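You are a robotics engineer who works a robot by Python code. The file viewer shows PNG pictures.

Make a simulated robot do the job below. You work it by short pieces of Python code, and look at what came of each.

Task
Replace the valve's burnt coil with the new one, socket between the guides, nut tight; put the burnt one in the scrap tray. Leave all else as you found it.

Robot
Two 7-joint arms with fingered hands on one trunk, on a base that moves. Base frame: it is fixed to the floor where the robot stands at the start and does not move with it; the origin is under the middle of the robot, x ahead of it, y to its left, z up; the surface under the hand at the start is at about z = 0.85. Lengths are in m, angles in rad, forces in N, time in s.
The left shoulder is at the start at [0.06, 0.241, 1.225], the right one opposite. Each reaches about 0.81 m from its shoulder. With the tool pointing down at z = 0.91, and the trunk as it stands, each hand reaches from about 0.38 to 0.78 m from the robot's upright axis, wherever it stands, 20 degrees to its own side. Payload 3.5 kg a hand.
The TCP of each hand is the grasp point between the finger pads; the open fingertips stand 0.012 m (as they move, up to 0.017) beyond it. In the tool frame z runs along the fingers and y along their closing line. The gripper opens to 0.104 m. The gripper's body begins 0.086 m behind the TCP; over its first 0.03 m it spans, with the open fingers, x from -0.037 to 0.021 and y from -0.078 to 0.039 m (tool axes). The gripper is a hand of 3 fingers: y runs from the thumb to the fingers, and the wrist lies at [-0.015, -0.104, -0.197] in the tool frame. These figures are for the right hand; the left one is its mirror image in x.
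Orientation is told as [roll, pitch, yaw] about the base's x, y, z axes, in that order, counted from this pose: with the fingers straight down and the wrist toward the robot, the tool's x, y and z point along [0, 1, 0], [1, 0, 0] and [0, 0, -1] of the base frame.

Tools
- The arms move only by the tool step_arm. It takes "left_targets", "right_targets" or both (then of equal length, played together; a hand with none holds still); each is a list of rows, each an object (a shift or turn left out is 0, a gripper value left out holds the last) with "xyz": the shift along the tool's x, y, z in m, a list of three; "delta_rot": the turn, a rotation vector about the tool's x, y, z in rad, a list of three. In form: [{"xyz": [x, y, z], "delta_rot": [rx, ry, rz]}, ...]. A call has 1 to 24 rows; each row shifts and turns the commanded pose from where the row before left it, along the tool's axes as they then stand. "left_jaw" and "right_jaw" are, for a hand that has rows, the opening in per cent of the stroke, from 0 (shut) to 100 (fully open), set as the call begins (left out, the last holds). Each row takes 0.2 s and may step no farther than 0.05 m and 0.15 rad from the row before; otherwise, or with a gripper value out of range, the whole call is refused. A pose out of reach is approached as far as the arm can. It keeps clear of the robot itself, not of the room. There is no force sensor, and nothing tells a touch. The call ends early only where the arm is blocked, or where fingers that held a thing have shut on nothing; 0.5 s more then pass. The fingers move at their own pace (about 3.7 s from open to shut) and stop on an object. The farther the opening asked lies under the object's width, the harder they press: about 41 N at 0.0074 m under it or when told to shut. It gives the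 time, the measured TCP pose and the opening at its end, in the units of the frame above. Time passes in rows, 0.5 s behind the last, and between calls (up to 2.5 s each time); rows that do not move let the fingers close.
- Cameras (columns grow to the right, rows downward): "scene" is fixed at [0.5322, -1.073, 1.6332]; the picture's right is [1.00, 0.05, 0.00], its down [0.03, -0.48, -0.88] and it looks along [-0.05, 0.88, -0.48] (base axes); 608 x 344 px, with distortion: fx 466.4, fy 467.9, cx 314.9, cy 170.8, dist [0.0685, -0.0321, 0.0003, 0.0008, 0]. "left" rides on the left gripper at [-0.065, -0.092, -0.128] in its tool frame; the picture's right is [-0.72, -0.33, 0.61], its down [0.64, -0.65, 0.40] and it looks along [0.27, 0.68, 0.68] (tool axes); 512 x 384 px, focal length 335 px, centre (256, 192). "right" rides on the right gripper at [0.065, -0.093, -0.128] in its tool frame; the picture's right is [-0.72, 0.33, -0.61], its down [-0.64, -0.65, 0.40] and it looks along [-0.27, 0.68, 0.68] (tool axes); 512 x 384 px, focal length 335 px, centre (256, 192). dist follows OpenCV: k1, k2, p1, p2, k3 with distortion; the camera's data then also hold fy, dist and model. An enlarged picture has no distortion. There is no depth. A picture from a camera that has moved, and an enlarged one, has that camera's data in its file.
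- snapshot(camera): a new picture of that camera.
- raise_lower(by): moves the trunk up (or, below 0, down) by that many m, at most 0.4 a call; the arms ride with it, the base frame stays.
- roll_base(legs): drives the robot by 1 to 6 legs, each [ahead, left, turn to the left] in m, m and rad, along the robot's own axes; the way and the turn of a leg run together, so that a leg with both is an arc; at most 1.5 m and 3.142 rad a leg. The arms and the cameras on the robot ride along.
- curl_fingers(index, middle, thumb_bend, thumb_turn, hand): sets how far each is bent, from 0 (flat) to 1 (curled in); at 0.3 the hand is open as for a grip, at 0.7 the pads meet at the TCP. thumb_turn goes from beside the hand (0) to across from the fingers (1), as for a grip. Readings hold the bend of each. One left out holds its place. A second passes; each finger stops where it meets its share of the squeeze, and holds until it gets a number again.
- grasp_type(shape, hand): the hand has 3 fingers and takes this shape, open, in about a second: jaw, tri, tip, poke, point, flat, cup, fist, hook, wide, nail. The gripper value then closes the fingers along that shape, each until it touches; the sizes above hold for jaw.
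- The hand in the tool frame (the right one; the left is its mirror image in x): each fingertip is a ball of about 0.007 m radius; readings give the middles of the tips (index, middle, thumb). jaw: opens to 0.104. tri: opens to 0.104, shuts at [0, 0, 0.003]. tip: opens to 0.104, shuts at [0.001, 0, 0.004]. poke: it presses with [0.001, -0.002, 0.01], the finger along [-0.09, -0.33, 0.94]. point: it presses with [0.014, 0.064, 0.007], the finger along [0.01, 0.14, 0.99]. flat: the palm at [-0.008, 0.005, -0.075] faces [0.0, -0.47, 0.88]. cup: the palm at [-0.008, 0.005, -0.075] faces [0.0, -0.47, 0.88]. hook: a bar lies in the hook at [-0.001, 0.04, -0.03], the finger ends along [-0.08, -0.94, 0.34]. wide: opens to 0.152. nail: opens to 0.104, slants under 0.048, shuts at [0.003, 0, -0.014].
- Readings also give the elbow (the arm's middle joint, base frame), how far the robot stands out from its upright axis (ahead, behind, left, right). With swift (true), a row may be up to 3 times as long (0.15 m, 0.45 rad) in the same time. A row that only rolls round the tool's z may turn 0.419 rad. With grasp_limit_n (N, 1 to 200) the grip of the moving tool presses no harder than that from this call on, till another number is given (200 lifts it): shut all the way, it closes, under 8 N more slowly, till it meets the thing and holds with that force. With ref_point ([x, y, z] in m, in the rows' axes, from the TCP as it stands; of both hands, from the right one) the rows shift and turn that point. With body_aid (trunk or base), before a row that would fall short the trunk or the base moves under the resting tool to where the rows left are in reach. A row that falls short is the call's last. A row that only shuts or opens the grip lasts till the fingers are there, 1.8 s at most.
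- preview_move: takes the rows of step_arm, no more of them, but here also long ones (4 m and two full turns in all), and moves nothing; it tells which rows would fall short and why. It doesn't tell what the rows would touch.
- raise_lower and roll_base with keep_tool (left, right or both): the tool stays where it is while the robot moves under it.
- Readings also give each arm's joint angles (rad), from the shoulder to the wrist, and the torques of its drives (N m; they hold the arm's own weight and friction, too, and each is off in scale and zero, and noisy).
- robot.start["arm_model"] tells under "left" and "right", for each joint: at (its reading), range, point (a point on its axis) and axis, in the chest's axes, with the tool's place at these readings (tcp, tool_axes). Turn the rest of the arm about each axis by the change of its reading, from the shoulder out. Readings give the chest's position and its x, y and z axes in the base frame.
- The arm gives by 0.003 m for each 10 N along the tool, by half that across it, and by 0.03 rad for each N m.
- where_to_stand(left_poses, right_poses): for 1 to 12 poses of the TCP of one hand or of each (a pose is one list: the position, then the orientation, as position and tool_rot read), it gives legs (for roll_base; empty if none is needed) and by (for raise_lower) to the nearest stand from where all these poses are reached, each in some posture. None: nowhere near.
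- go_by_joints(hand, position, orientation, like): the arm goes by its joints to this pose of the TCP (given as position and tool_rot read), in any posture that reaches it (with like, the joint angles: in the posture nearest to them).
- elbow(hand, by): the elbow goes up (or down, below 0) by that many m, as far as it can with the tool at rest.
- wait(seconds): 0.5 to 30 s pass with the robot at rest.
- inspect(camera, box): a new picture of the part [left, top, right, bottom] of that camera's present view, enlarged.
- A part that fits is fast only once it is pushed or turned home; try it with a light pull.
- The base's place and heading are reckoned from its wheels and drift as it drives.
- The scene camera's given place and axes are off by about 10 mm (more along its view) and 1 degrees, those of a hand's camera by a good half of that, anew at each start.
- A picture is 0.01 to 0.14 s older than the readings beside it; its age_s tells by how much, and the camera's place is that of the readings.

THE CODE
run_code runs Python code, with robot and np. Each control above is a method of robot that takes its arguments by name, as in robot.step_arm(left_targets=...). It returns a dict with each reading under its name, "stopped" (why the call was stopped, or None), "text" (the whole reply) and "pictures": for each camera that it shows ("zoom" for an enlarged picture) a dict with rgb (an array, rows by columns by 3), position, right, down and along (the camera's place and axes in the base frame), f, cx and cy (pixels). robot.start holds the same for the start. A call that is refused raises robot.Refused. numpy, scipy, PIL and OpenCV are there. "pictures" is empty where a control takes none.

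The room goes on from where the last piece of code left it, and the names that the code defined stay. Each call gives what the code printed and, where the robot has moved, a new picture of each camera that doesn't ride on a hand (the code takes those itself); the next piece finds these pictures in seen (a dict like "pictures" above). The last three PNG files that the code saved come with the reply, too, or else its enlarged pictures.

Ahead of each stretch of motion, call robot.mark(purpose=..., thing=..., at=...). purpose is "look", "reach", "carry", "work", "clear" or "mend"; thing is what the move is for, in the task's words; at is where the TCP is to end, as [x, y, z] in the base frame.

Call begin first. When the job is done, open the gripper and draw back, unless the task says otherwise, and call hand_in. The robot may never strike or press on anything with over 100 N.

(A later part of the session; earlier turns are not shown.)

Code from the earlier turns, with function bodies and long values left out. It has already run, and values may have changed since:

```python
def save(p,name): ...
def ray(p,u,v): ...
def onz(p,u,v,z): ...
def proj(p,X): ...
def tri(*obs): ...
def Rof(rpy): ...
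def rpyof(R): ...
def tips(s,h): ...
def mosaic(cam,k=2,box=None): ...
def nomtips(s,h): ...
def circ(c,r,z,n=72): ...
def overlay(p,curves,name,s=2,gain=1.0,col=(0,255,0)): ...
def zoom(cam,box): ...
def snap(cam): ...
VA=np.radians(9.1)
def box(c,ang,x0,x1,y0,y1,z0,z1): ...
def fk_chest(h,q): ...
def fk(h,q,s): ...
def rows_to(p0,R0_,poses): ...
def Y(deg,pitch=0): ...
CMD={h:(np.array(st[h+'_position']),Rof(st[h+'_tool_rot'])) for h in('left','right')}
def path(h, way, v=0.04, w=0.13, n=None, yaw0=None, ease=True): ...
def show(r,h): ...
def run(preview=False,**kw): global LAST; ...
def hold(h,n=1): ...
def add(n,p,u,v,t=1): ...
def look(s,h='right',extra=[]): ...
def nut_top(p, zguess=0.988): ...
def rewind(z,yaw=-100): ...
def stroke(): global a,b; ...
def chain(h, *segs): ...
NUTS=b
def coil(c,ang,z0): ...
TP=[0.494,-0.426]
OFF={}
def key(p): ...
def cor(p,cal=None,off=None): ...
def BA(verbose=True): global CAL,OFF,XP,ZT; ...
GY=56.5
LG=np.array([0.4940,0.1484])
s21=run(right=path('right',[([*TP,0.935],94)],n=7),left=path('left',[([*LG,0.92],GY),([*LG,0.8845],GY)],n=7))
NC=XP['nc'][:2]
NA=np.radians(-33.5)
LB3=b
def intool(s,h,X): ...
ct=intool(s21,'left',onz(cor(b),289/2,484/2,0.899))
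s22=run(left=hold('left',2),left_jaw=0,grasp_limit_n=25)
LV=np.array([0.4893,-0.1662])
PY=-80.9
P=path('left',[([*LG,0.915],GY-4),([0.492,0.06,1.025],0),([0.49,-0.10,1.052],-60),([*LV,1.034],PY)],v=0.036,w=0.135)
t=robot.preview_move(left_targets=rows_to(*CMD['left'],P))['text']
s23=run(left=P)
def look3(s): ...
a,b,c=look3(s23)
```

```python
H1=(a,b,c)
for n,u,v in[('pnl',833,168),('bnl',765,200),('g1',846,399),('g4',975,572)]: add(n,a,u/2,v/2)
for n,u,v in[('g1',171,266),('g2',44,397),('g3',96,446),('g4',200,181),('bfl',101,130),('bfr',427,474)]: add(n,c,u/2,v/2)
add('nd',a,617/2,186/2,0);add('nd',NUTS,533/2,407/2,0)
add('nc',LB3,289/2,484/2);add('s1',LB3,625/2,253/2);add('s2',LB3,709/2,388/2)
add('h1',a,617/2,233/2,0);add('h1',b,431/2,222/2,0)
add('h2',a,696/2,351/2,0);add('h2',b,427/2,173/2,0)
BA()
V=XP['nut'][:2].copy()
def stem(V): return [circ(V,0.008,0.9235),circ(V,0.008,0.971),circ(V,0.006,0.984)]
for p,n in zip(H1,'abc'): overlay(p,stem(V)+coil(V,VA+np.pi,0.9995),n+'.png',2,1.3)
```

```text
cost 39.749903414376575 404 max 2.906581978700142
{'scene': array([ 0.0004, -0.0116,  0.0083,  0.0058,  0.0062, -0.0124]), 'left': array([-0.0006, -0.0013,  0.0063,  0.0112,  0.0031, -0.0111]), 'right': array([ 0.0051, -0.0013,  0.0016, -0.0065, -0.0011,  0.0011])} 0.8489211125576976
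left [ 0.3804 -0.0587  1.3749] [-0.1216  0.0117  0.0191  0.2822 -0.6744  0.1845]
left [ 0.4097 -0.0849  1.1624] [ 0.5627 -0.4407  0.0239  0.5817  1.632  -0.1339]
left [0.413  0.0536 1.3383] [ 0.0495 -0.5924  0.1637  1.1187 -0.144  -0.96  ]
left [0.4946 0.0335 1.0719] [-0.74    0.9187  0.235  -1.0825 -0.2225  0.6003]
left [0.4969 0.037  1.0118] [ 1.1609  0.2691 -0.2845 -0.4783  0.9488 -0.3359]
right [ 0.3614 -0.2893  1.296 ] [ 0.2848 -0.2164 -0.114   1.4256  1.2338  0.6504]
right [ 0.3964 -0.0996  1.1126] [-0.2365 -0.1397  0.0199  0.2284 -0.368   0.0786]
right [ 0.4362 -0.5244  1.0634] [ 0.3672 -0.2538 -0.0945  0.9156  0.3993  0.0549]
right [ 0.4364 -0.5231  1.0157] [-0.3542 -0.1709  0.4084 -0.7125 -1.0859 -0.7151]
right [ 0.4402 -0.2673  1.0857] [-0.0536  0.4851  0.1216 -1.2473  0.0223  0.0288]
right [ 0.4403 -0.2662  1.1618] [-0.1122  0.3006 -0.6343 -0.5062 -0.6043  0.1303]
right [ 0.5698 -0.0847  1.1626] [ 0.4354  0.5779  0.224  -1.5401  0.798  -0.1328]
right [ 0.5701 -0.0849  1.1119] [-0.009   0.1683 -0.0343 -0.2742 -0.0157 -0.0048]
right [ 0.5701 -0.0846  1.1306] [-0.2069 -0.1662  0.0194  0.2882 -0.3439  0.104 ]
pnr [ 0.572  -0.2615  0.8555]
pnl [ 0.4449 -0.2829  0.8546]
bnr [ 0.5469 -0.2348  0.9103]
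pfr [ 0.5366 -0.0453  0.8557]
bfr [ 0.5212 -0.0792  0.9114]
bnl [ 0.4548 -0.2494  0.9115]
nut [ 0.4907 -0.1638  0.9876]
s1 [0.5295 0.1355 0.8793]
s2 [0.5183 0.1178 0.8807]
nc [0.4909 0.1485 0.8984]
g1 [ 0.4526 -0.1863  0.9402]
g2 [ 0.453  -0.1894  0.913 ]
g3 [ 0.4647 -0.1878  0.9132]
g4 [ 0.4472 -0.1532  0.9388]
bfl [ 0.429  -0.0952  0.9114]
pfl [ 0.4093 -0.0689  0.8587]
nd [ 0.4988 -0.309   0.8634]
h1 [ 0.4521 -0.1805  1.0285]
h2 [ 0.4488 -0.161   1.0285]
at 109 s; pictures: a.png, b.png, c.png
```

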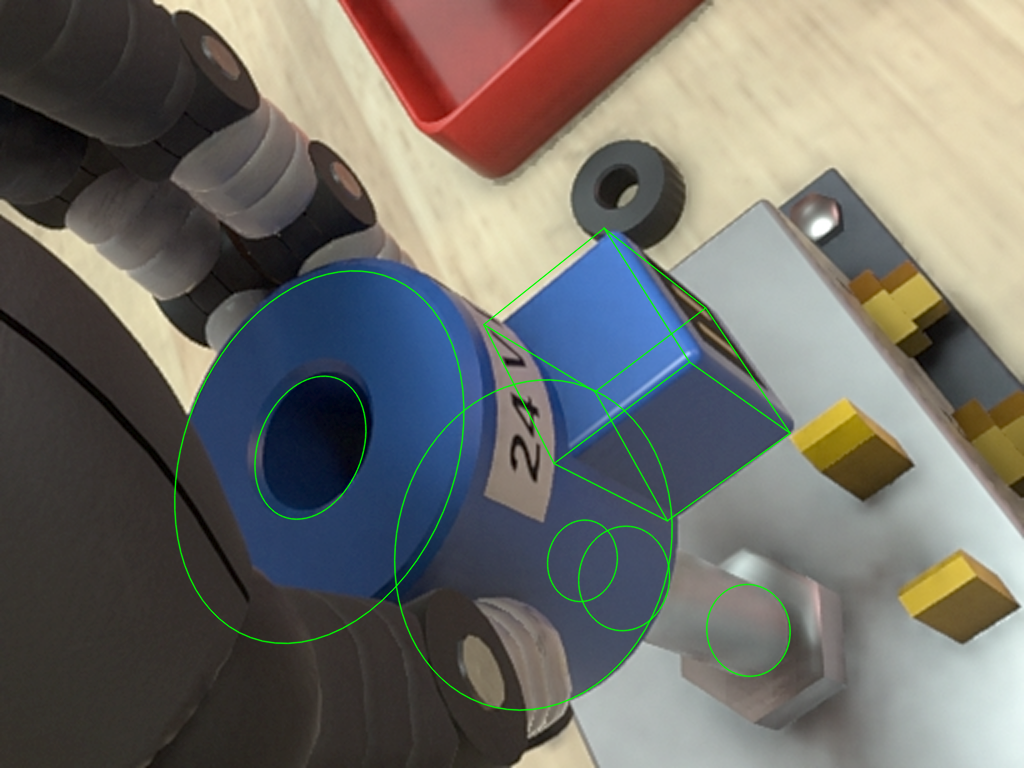

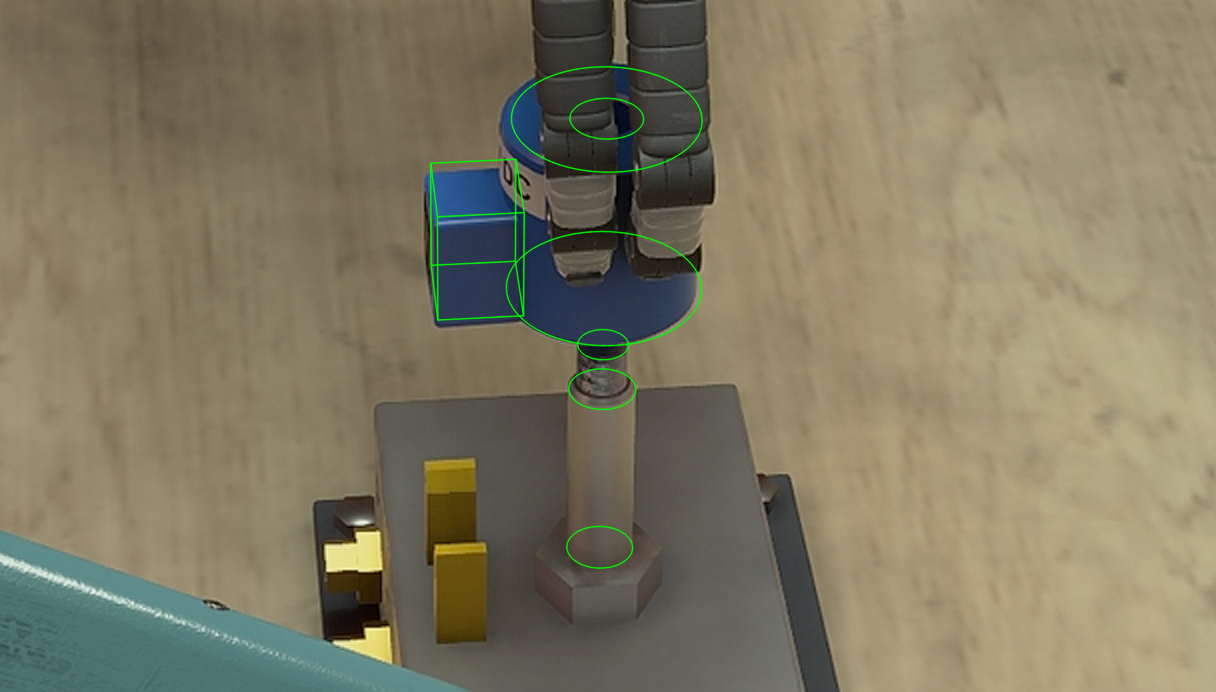

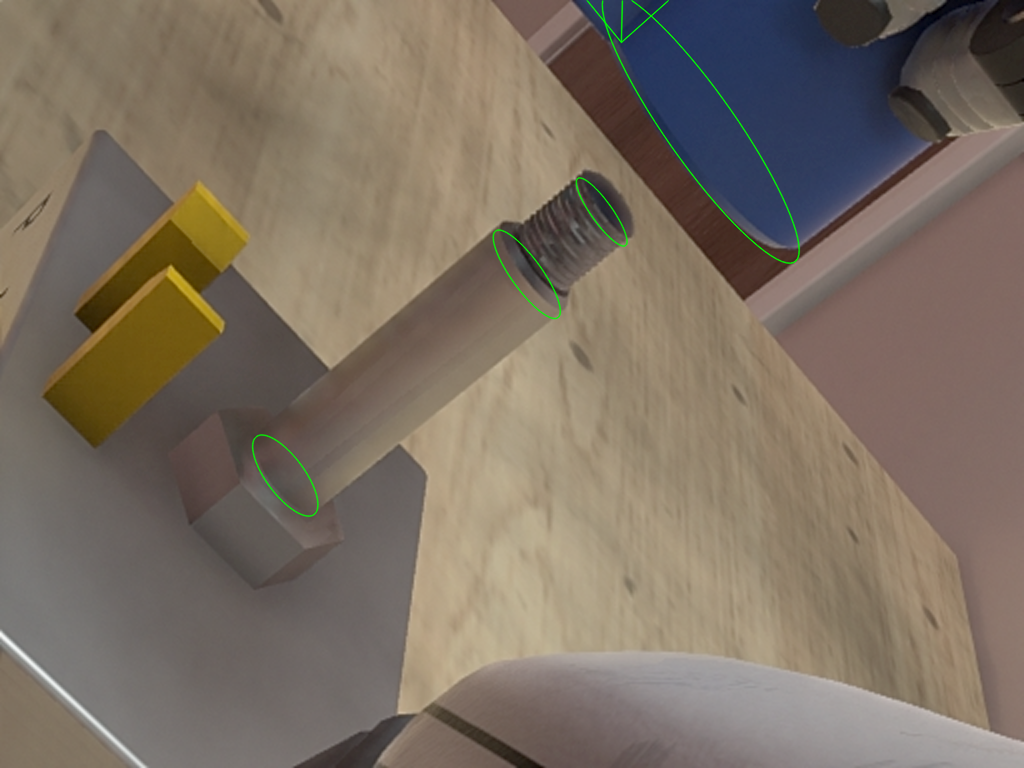

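```python
LV=LV+[0.0011,0.0001]
s24=run(left=[([*LV,z],Y(PY)) for z in(1.030,1.0255,1.021,1.0165,1.012,1.008,1.004,1.000)])
a,b,c=look3(s24)
```

```text
left t 111.0 stop None pos [0.491, -0.1659, 0.9991] cmd [ 0.4904 -0.1661  1.    ] rot [  0.    0.  -80.6] cmd [  0.    0.  -80.9] open 0.0335
  tips [[-0.0062, 0.0239, 0.0044], [0.0109, 0.0244, 0.0035], [0.0008, -0.0286, 0.0034]] bend [0.57, 0.57, 0.55, 1.0]
  q [1.658, -0.084, -1.639, 1.101, 1.752, -0.874, -0.288] tau [15.86, -0.94, 7.73, -1.08, 0.24, 0.93, -0.01] chest [0.0402, -0.0019, 1.2271] base [0.001, 0.0033, -0.002]
at 111 s; pictures: scene, a.png, b.png, c.png
```

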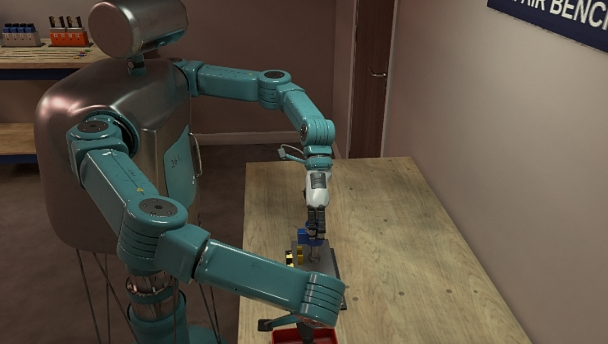

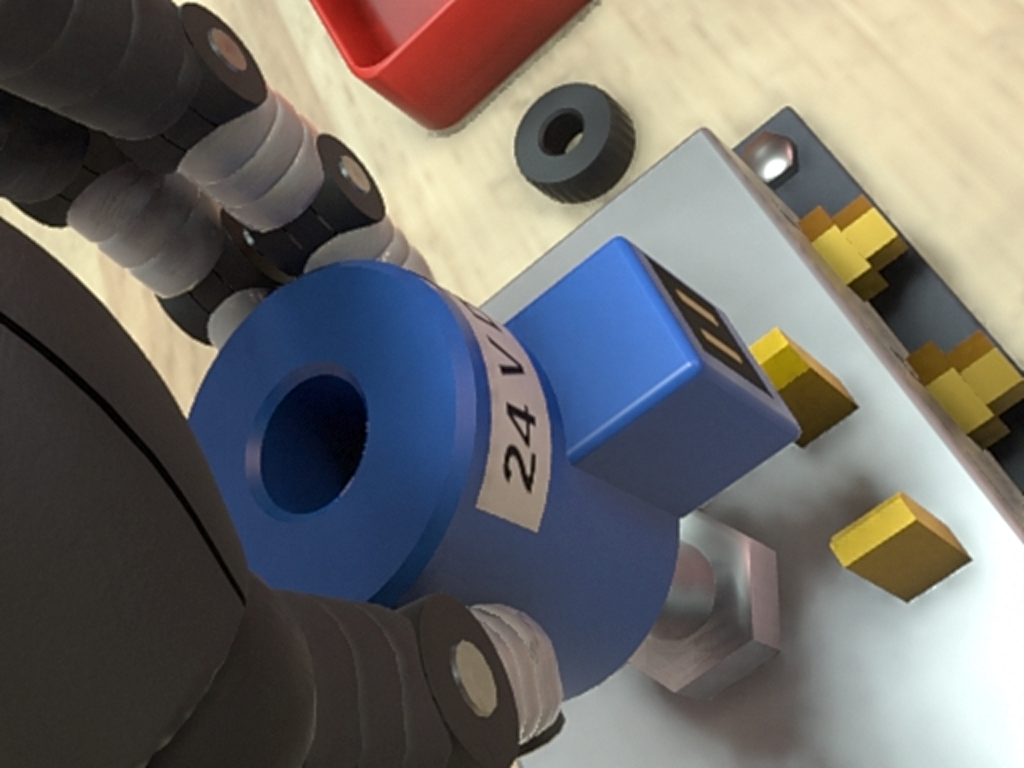

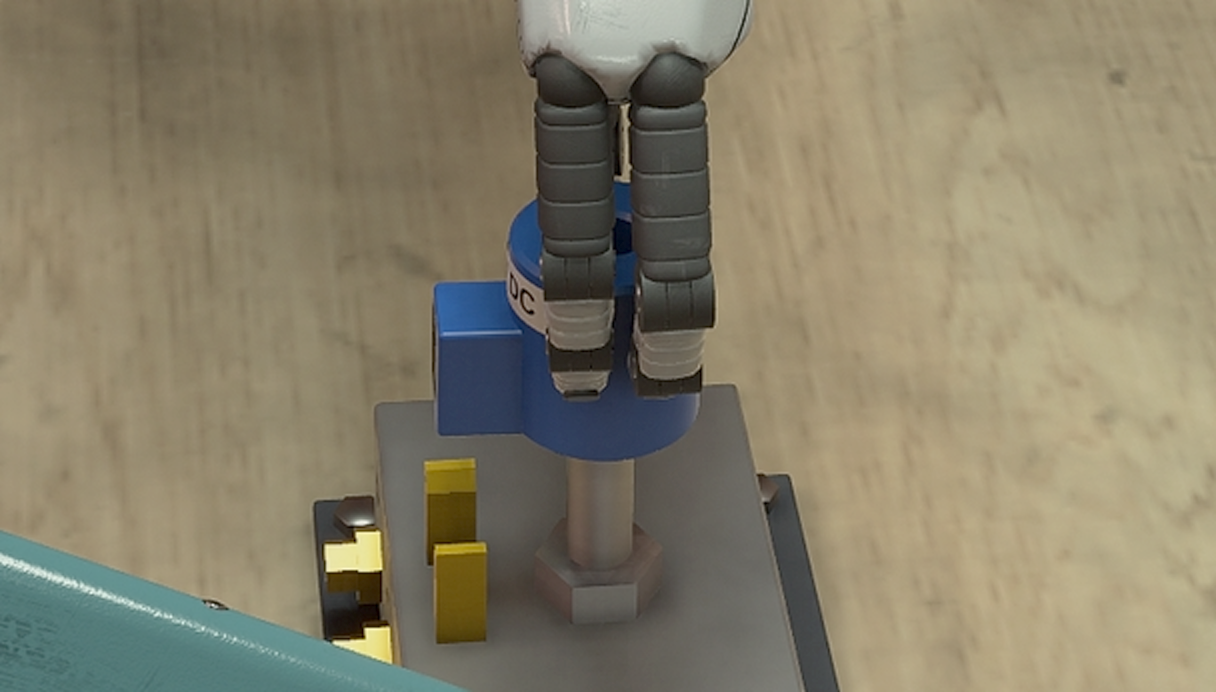

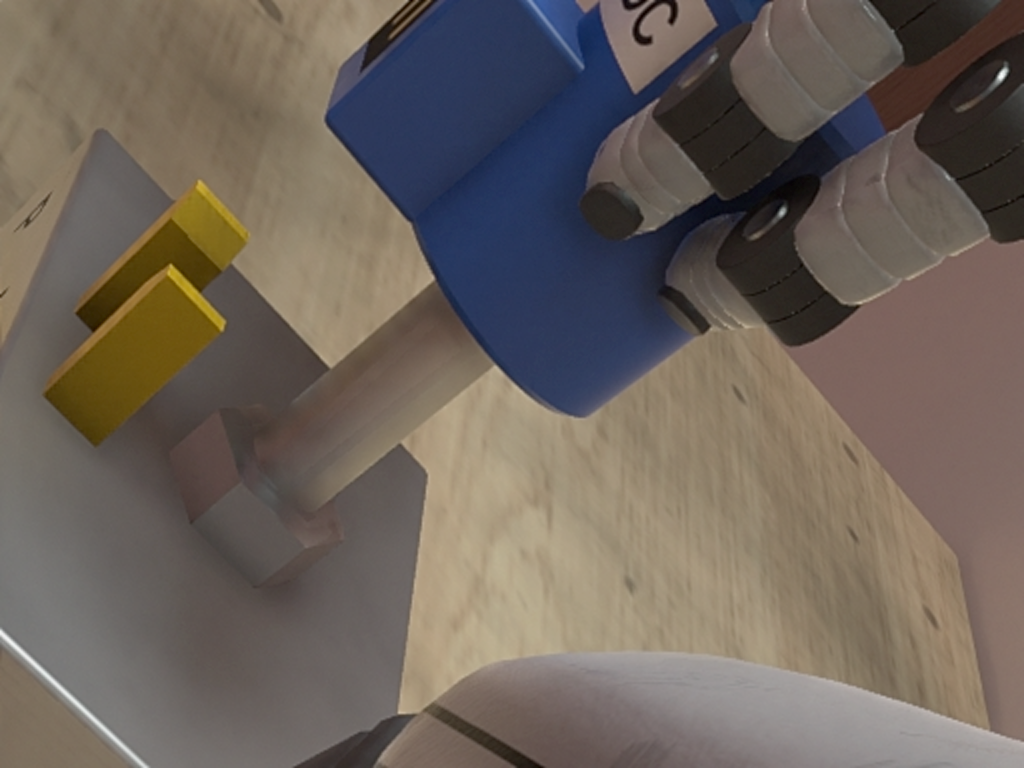

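```python
LV=LV+[-0.0003,0];PY2=PY+1.2
s25=run(left=[([*LV,z],Y(PY2)) for z in(0.994,0.987,0.980,0.973,0.967,0.962,0.959,0.9578)])
a,b,c=look3(s25)
```

```text
left t 112.7 stop None pos [0.4899, -0.1647, 0.9585] cmd [ 0.4901 -0.1661  0.9578] rot [ -0.1   0.  -79.8] cmd [  0.    0.  -79.7] open 0.033
  tips [[-0.0062, 0.0239, 0.0044], [0.0109, 0.0244, 0.0035], [-0.0009, -0.0286, 0.0031]] bend [0.57, 0.57, 0.55, 1.0]
  q [1.566, -0.091, -1.642, 1.084, 1.667, -0.834, -0.284] tau [14.44, -0.84, 6.7, -0.49, 0.04, 0.76, 0.01] chest [0.0397, -0.001, 1.2263] base [0.001, 0.0033, -0.002]
at 113 s; pictures: scene, a.png, b.png, c.png
```

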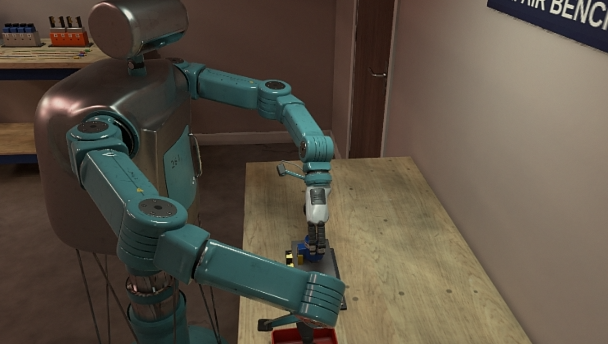

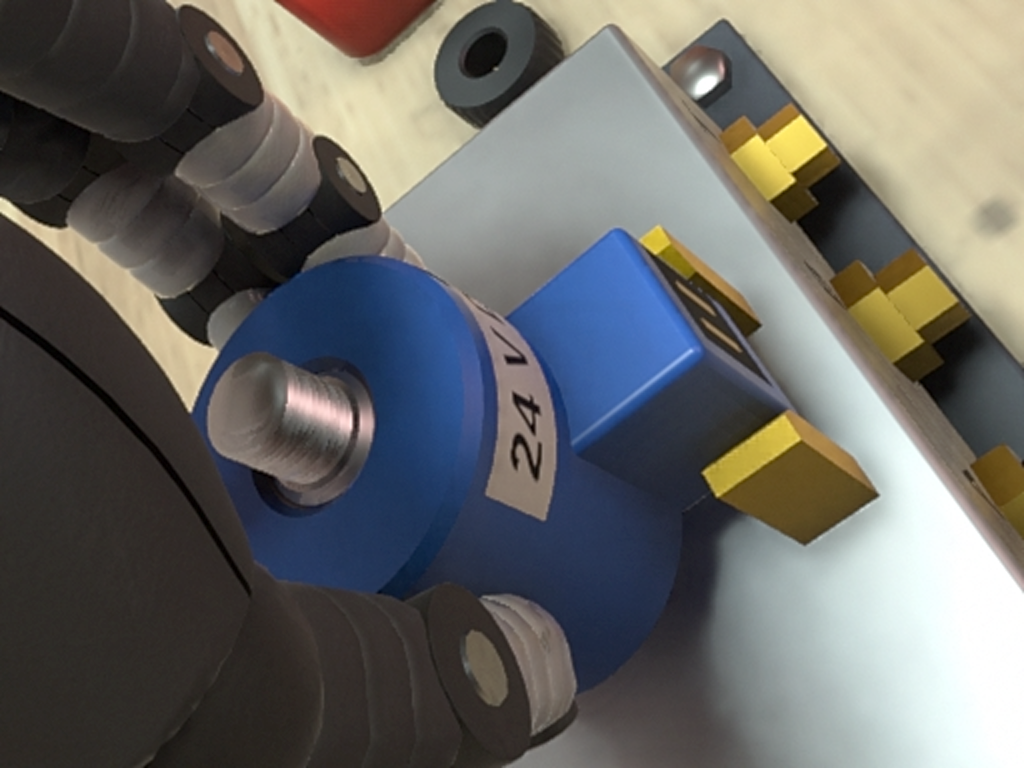

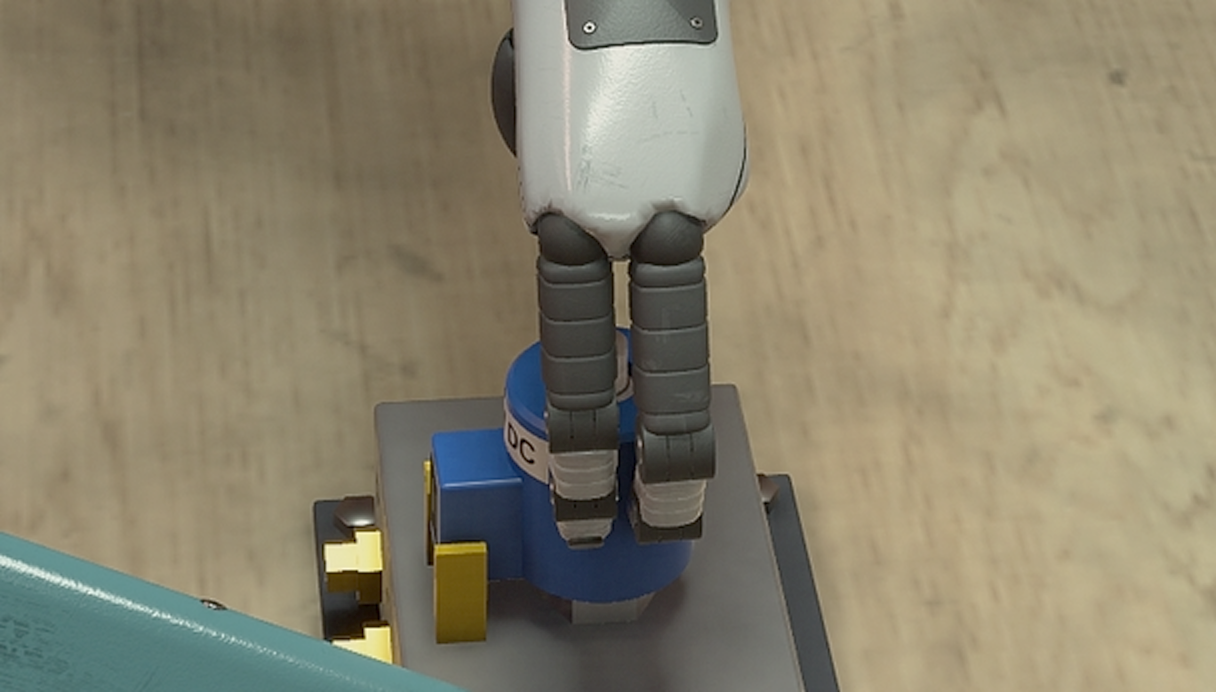

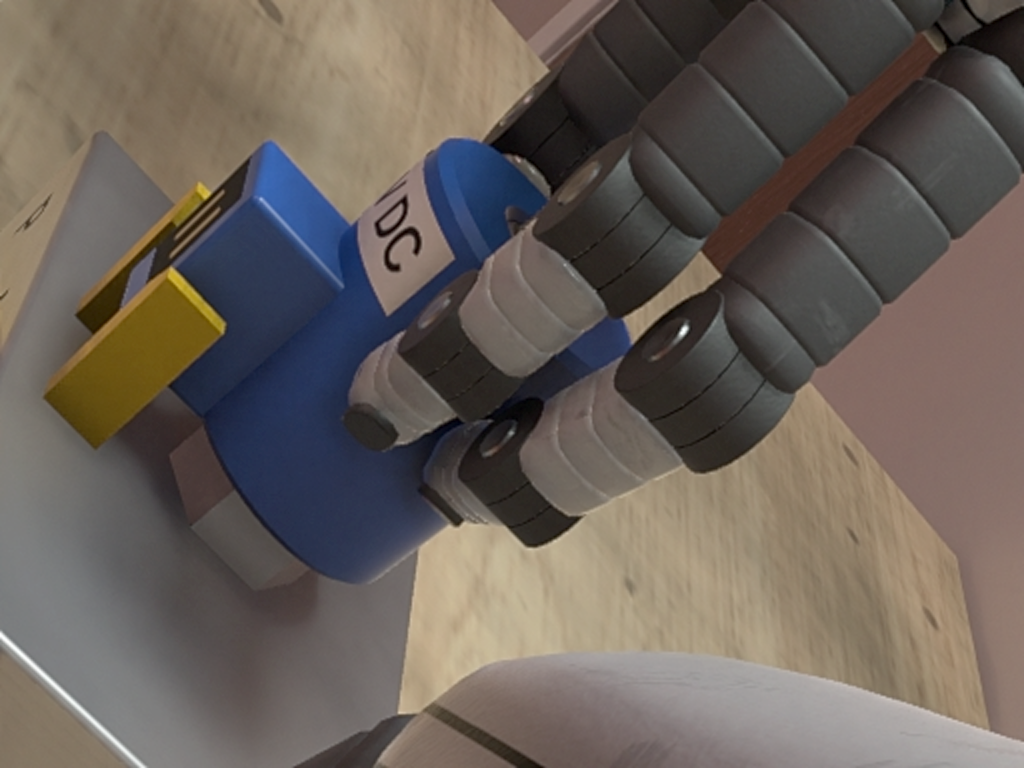

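```python
robot.mark(purpose='clear',thing='new coil',at=[0.485,-0.08,1.05])
P=[([*LV,0.9578+0.0003*i],Y(PY2)) for i in(1,2,3)]
keep=CMD['left'];CMD['left']=(np.array(P[-1][0]),P[-1][1])
P=P[:1]+path('left',[([*LV,1.015],PY2),([0.485,-0.09,1.055],-72),([0.46,0.21,1.09],-30)],v=0.036,n=16)
CMD['left']=keep
NG=np.array([0.4993,-0.3090])
PRr=hold('right',5)+path('right',[([0.497,-0.35,0.937],145),([*NG,0.915],172),([*NG,0.888],175)],w=0.14,n=14)
P=P+[P[-1]]*(len(PRr)-len(P))
print(np.array([[*p,np.degrees(rpyof(R)[2]),*p2,np.degrees(rpyof(R2)[2])] for (p,R),(p2,R2) in zip(P,PRr)]))
t=robot.preview_move(right_targets=rows_to(*CMD['right'],PRr),left_targets=rows_to(*CMD['left'],P))['text'];print(t)
```

```text
[[  0.4901  -0.1661   0.9581 -79.7      0.494   -0.426    0.935   94.    ]
 [  0.4901  -0.1661   0.9726 -79.7      0.494   -0.426    0.935   94.    ]
 [  0.4901  -0.1661   0.9987 -79.7      0.494   -0.426    0.935   94.    ]
 [  0.4897  -0.1591   1.0273 -79.0331   0.494   -0.426    0.935   94.    ]
 [  0.4879  -0.1324   1.0421 -76.4161   0.494   -0.426    0.935   94.    ]
 [  0.4859  -0.1032   1.0517 -73.4342   0.4941  -0.4216   0.9353  96.9834]
 [  0.4838  -0.0732   1.0587 -70.0776   0.4944  -0.4133   0.9359 102.6186]
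 [  0.4815  -0.0431   1.0649 -66.4939   0.4947  -0.4035   0.9363 109.2482]
 [  0.4792  -0.0129   1.0704 -62.7278   0.4951  -0.3936   0.9366 115.8779]
 [  0.4768   0.0174   1.0753 -58.7804   0.4955  -0.3837   0.9368 122.5076]
 [  0.4743   0.0478   1.0796 -54.6543   0.4959  -0.3738   0.9369 129.1372]
 [  0.4718   0.0783   1.0831 -50.3533   0.4964  -0.3639   0.937  135.7669]
 [  0.4691   0.1089   1.0859 -45.8822   0.4968  -0.3539   0.937  142.3966]
 [  0.4665   0.1395   1.088  -41.2469   0.4973  -0.3434   0.9366 149.0262]
 [  0.4637   0.1701   1.0894 -36.454    0.498   -0.3315   0.9341 155.6559]
 [  0.4613   0.1962   1.0899 -32.2617   0.4987  -0.3199   0.9294 162.2856]
 [  0.46     0.21     1.09   -30.       0.4992  -0.3107   0.9212 168.9152]
 [  0.46     0.21     1.09   -30.       0.4993  -0.309    0.9029 173.7554]
 [  0.46     0.21     1.09   -30.       0.4993  -0.309    0.888  175.    ]]
every row is in reach
left fingertips at the last pose, as now bent (base frame): [[0.477, 0.192, 1.086], [0.486, 0.208, 1.086], [0.434, 0.224, 1.087]]
right fingertips at the last pose, as now bent (base frame): [[0.458, -0.313, 0.883], [0.459, -0.296, 0.883], [0.541, -0.314, 0.884]]
at 113 s; pictures: scene
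```

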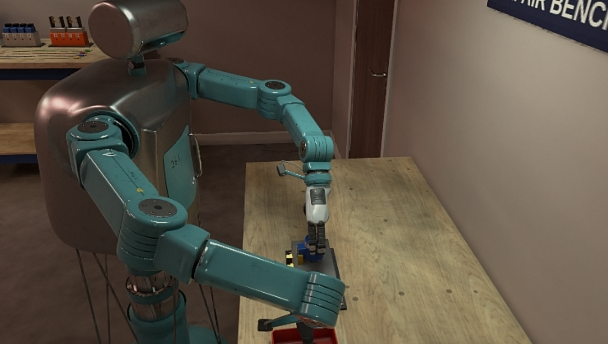

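```python
P[0]=CMD['left']
s26=run(left=P,right=PRr,left_jaw=74,right_jaw=56)
a=zoom('right',[130,170,330,350]);overlay(a,[circ(XP['nd'],0.0148,0.8634)]+[t[None] for t in tips(s26,'right')],'a.png',2,1.5)
b=zoom('scene',[275,285,365,344]);overlay(b,[circ(XP['nd'],0.0148,0.8634)]+[t[None] for t in tips(s26,'right')],'b.png',2,1.5);
```

```text
left t 117.9 stop None pos [0.4596, 0.2108, 1.09] cmd [0.46 0.21 1.09] rot [  0.    0.  -29.9] cmd [  0.   0. -30.] open 0.0786
  tips [[-0.0064, 0.0442, 0.0035], [0.0112, 0.045, 0.004], [-0.0007, -0.0469, 0.0028]] bend [0.4, 0.41, 0.39, 0.99]
  q [1.96, 1.121, -1.669, 2.161, 1.408, -1.08, 0.597] tau [10.37, -1.75, 7.08, -1.83, -0.11, 0.52, -0.06] chest [0.0401, 0.0009, 1.2267] base [0.001, 0.0033, -0.002]
right t 117.9 stop None pos [0.4983, -0.3089, 0.8864] cmd [ 0.4993 -0.309   0.888 ] rot [ -0.1   0.2 175.1] cmd [  0.   0. 175.] open 0.0566
  tips [[0.0059, 0.0354, 0.0035], [-0.0106, 0.0357, 0.004], [-0.0005, -0.0367, 0.0022]] bend [0.48, 0.48, 0.49, 1.0]
  q [1.534, 0.426, -1.902, 0.688, 1.998, -1.829, -2.822] tau [15.15, 0.39, 2.83, -1.05, 0.05, -0.42, 0.04] chest [0.0401, 0.0009, 1.2267] base [0.001, 0.0033, -0.002]
at 118 s; pictures: scene, a.png, b.png
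```

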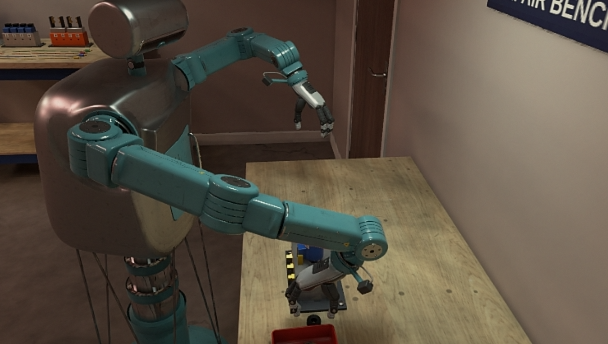

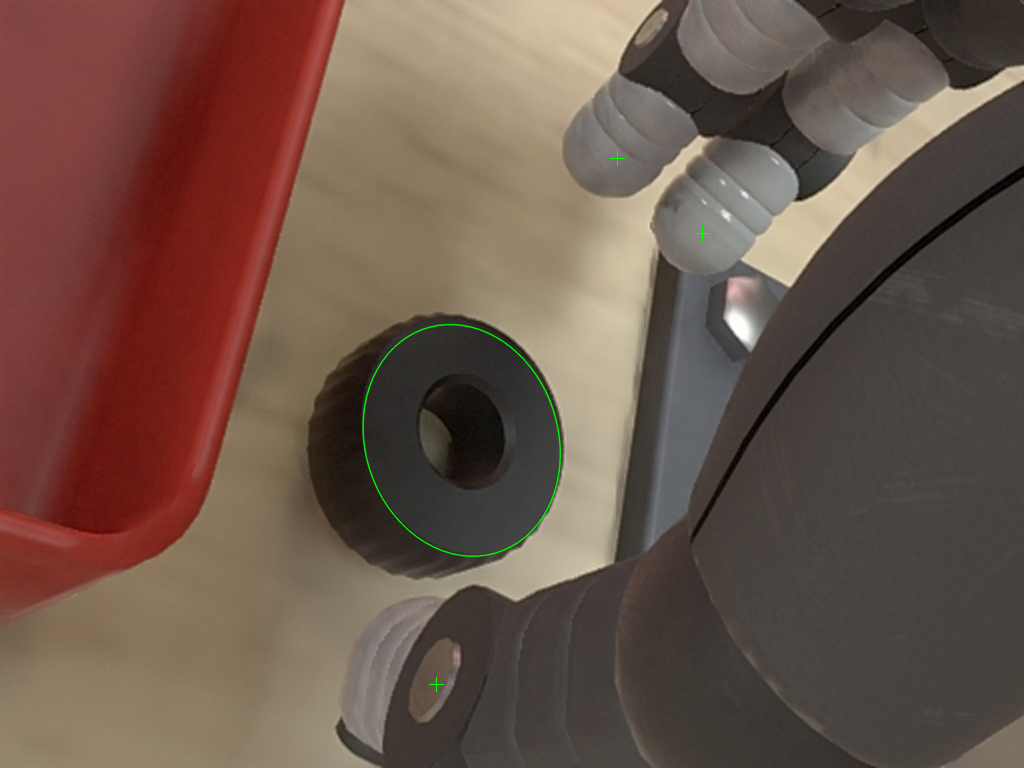

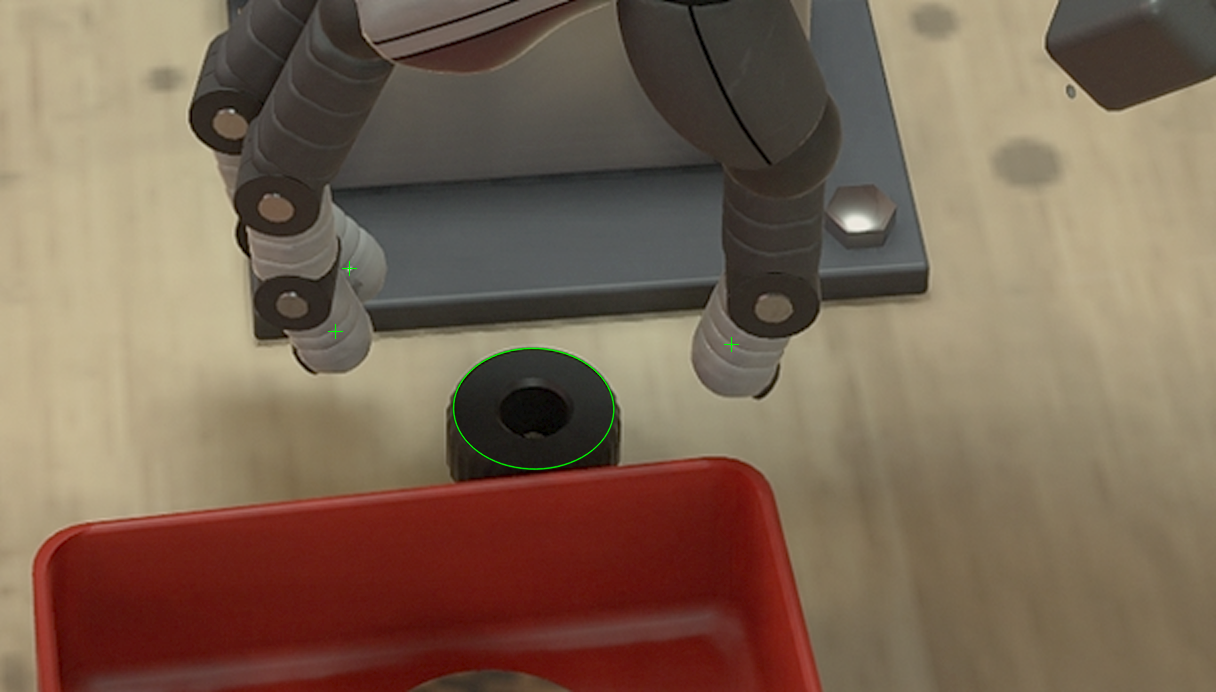

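```python
X=onz(cor(a),467/2,432/2,0.8634);print(X,intool(s26,'right',X))
NG=NG+(X[:2]-np.array(s26['right_position'][:2]))*0.7+[0,-0.001];print(NG)
robot.mark(purpose='reach',thing='nut',at=[0.4987,-0.3098,0.8615])
s27=run(right=[([*NG,z],Y(175)) for z in(0.881,0.873,0.866,0.8625)])
s28=run(right=hold('right',1),right_jaw=0,grasp_limit_n=22)
a=zoom('right',[130,170,330,350]);overlay(a,[circ(XP['nd'],0.0148,0.8634)]+[t[None] for t in tips(s28,'right')],'a.png',2,1.5)
b=zoom('scene',[275,285,365,344]);overlay(b,[circ(XP['nd'],0.0148,0.8634)]+[t[None] for t in tips(s28,'right')],'b.png',2,1.5);
```

```text
[ 0.4983 -0.3089  0.8634] [0.0001 0.0001 0.023 ]
[ 0.4993 -0.31  ]
right t 119.0 stop None pos [0.4987, -0.3104, 0.8616] cmd [ 0.4993 -0.31    0.8625] rot [ -0.1   0.2 174.9] cmd [  0.   0. 175.] open 0.0567
  tips [[0.0059, 0.0354, 0.0035], [-0.0106, 0.0357, 0.004], [-0.0005, -0.0367, 0.0022]] bend [0.48, 0.48, 0.49, 1.0]
  q [1.473, 0.372, -1.895, 0.567, 1.976, -1.813, -2.885] tau [13.9, -0.43, 2.25, -1.33, 0.15, -0.36, 0.04] chest [0.04, 0.001, 1.2268] base [0.001, 0.0033, -0.002]
right t 121.4 stop None pos [0.4985, -0.3102, 0.8613] cmd [ 0.4993 -0.31    0.8625] rot [ -0.1   0.2 175. ] cmd [  0.   0. 175.] open 0.0227
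  tips [[0.0057, 0.0178, 0.0033], [-0.0108, 0.0183, 0.0046], [0.0001, -0.0214, 0.0032]] bend [0.62, 0.62, 0.6, 1.0]
  q [1.471, 0.372, -1.895, 0.565, 1.976, -1.815, -2.885] tau [14.39, 0.45, 2.17, -1.21, 0.11, -0.06, 0.0] chest [0.0398, 0.0009, 1.2267] base [0.001, 0.0033, -0.002]
at 121 s; pictures: scene, a.png, b.png
```

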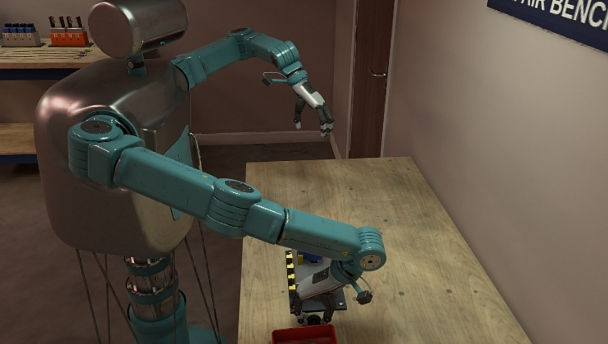

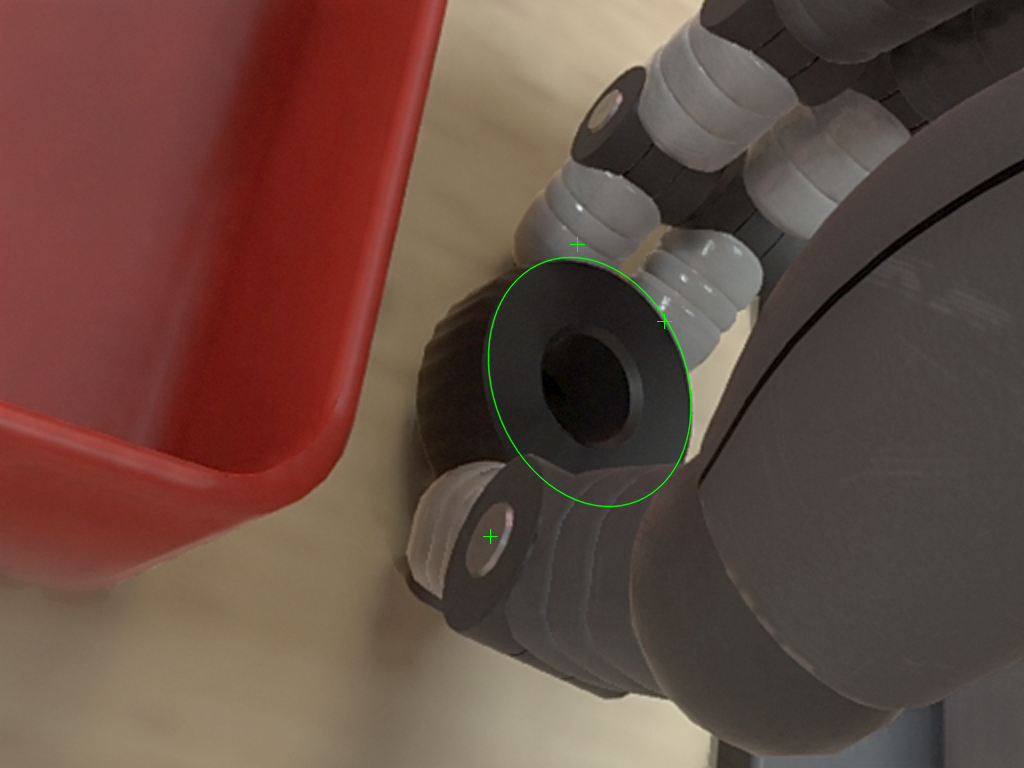

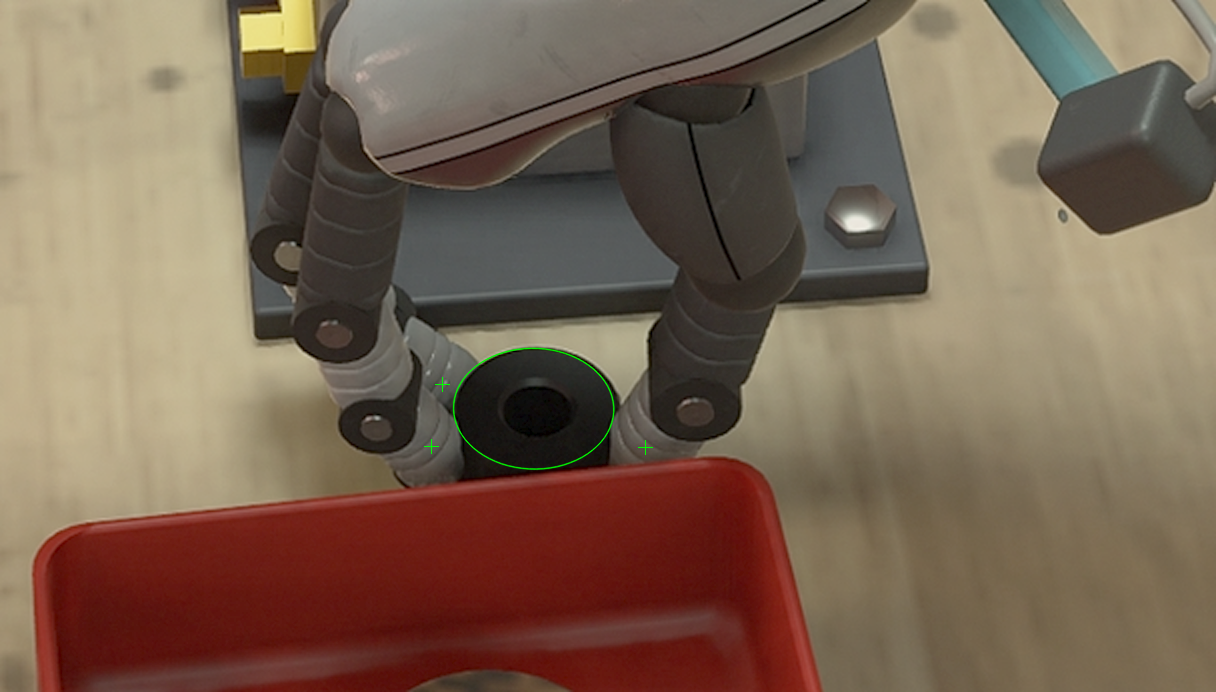

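```python
NH0=a
VN=np.array([0.4905,-0.1645])
robot.mark(purpose='carry',thing='nut',at=[0.490,-0.1648,0.990])
P=path('right',[([*NG,0.89],175),([0.497,-0.29,0.965],175),([0.493,-0.225,1.018],175),([VN[0],VN[1]-0.008,1.019],175),([*VN,1.005],175)],v=0.028)
print(np.array([p for p,_ in P]))
s29=run(right=P)
def lookn(s,cur=[]):
    a=zoom('right',[130,170,330,350]);b=zoom('scene',[280,215,350,265])
    overlay(a,cur,'a.png',2,1.6);overlay(b,cur,'b.png',2,1.6)
    u,v=proj(cor(snap('left')),[*V,0.985])[0];print('left px',u,v)
    c=None
    if 0<u<512 and 0<v<384:
        x0=min(max(0,u-43),512-86);y0=min(max(0,v-32),384-64);c=zoom('left',[x0,y0,x0+86,y0+64]);overlay(c,cur,'c.png',2,1.5)
    return a,b,c
a,b,c=lookn(s29)
```

```text
[[ 0.4993 -0.31    0.8748]
 [ 0.4992 -0.3097  0.898 ]
 [ 0.4987 -0.305   0.9248]
 [ 0.4977 -0.2964  0.9507]
 [ 0.4965 -0.2841  0.975 ]
 [ 0.4953 -0.2665  0.9957]
 [ 0.4941 -0.2447  1.012 ]
 [ 0.4926 -0.2185  1.0182]
 [ 0.4911 -0.1913  1.0188]
 [ 0.4905 -0.1692  1.0163]
 [ 0.4905 -0.1645  1.005 ]]
right t 124.1 stop None pos [0.4893, -0.1646, 1.0034] cmd [ 0.4905 -0.1645  1.005 ] rot [ -0.1   0.2 175. ] cmd [  0.   0. 175.] open 0.0239
  tips [[0.0057, 0.0178, 0.0033], [-0.0118, 0.0173, 0.004], [0.0001, -0.0214, 0.0032]] bend [0.61, 0.62, 0.59, 1.0]
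  q [1.751, 0.295, -1.834, 0.963, 2.203, -1.888, -2.375] tau [15.38, 0.32, 4.25, -0.97, 0.33, -0.37, -0.01] chest [0.0399, 0.0002, 1.2284] base [0.001, 0.0033, -0.002]
left px 503.64143809344637 -93.59673667711166
at 124 s; pictures: scene, a.png, b.png
```

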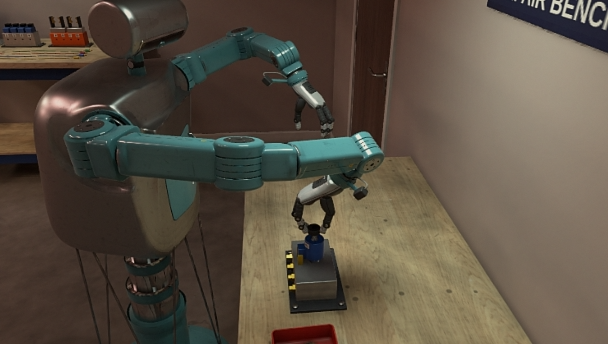

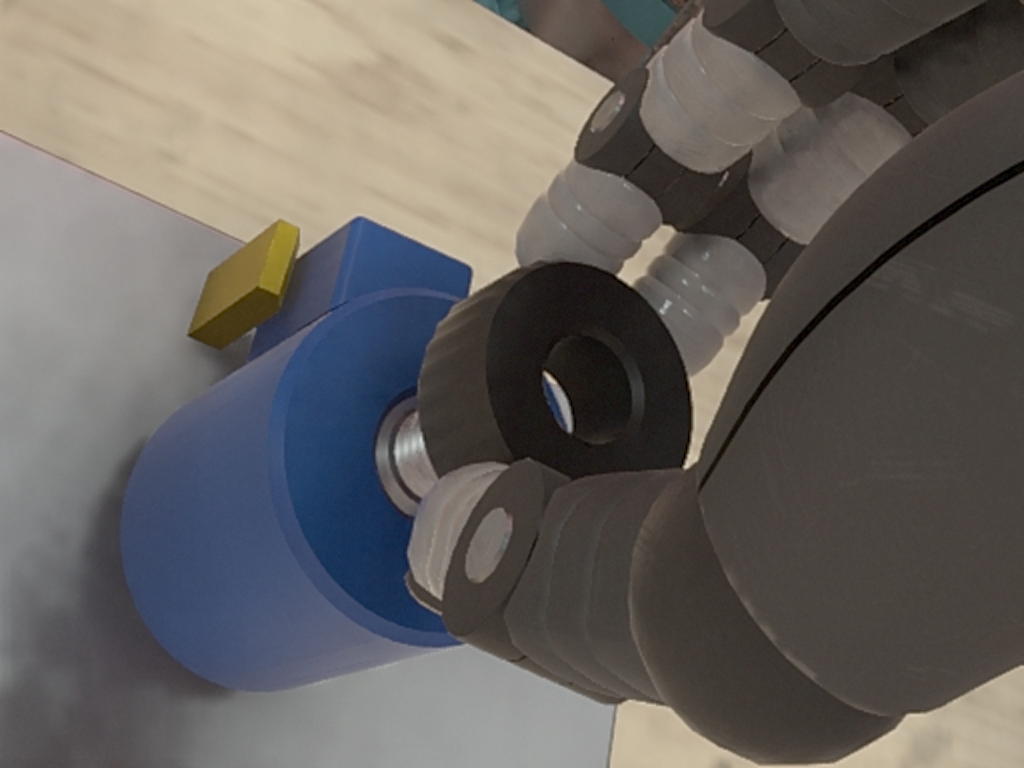

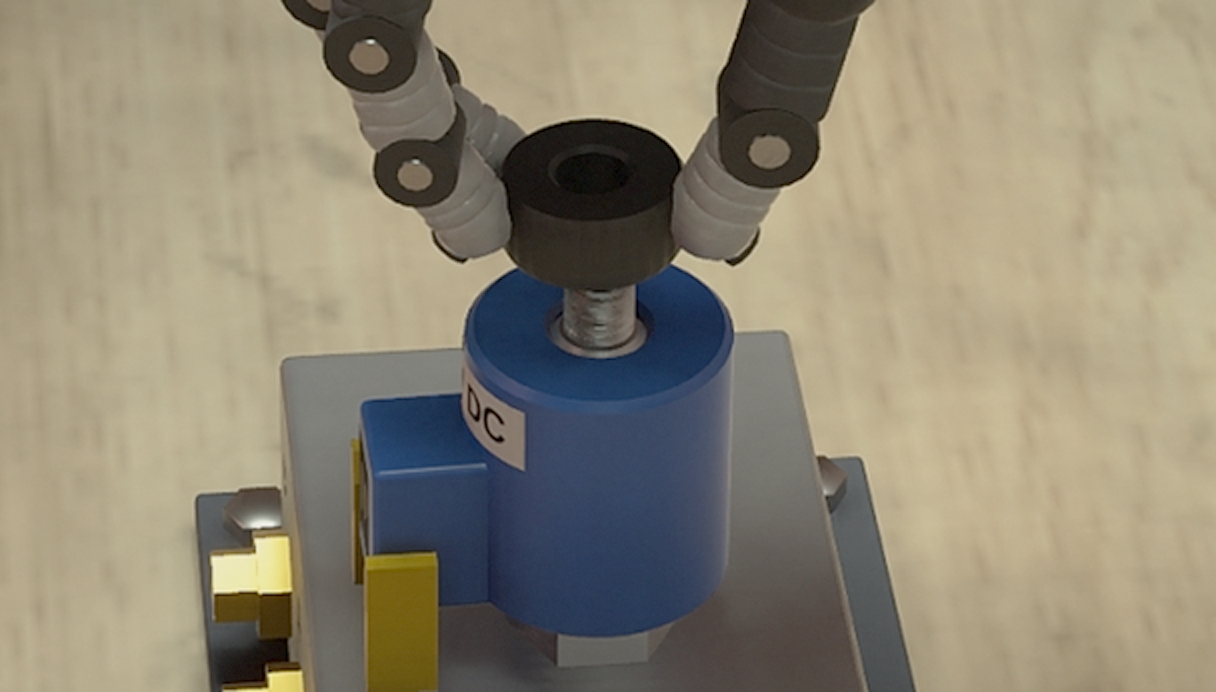

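```python
H2=(a,b)
for n,u,v in[('g1',278,220),('g2',207,274),('g3',188,335)]: add(n,a,u/2,v/2)
add('nh',a,590/2,390/2,0);add('nh',b,591/2,169/2,0)
BA(False);print(XP['nh'],XP['nut'],OFF[key(a)]*1000)
V=XP['nut'][:2].copy()
cur=[circ(V,0.0215,0.9735),circ(V,0.0095,0.9735),circ(XP['nh'],0.0148,XP['nh'][2]),circ(XP['nh'],0.016,XP['nh'][2]-0.0125)]
overlay(a,cur,'a.png',2,1.6);overlay(b,cur,'b.png',2,1.6);
```

```text
[ 0.4886 -0.1618  1.0047] [ 0.4908 -0.1637  0.9876] [-0.3641 -0.2076 -0.0313  0.7416 -0.7841  0.9418]
at 124 s; pictures: a.png, b.png
```

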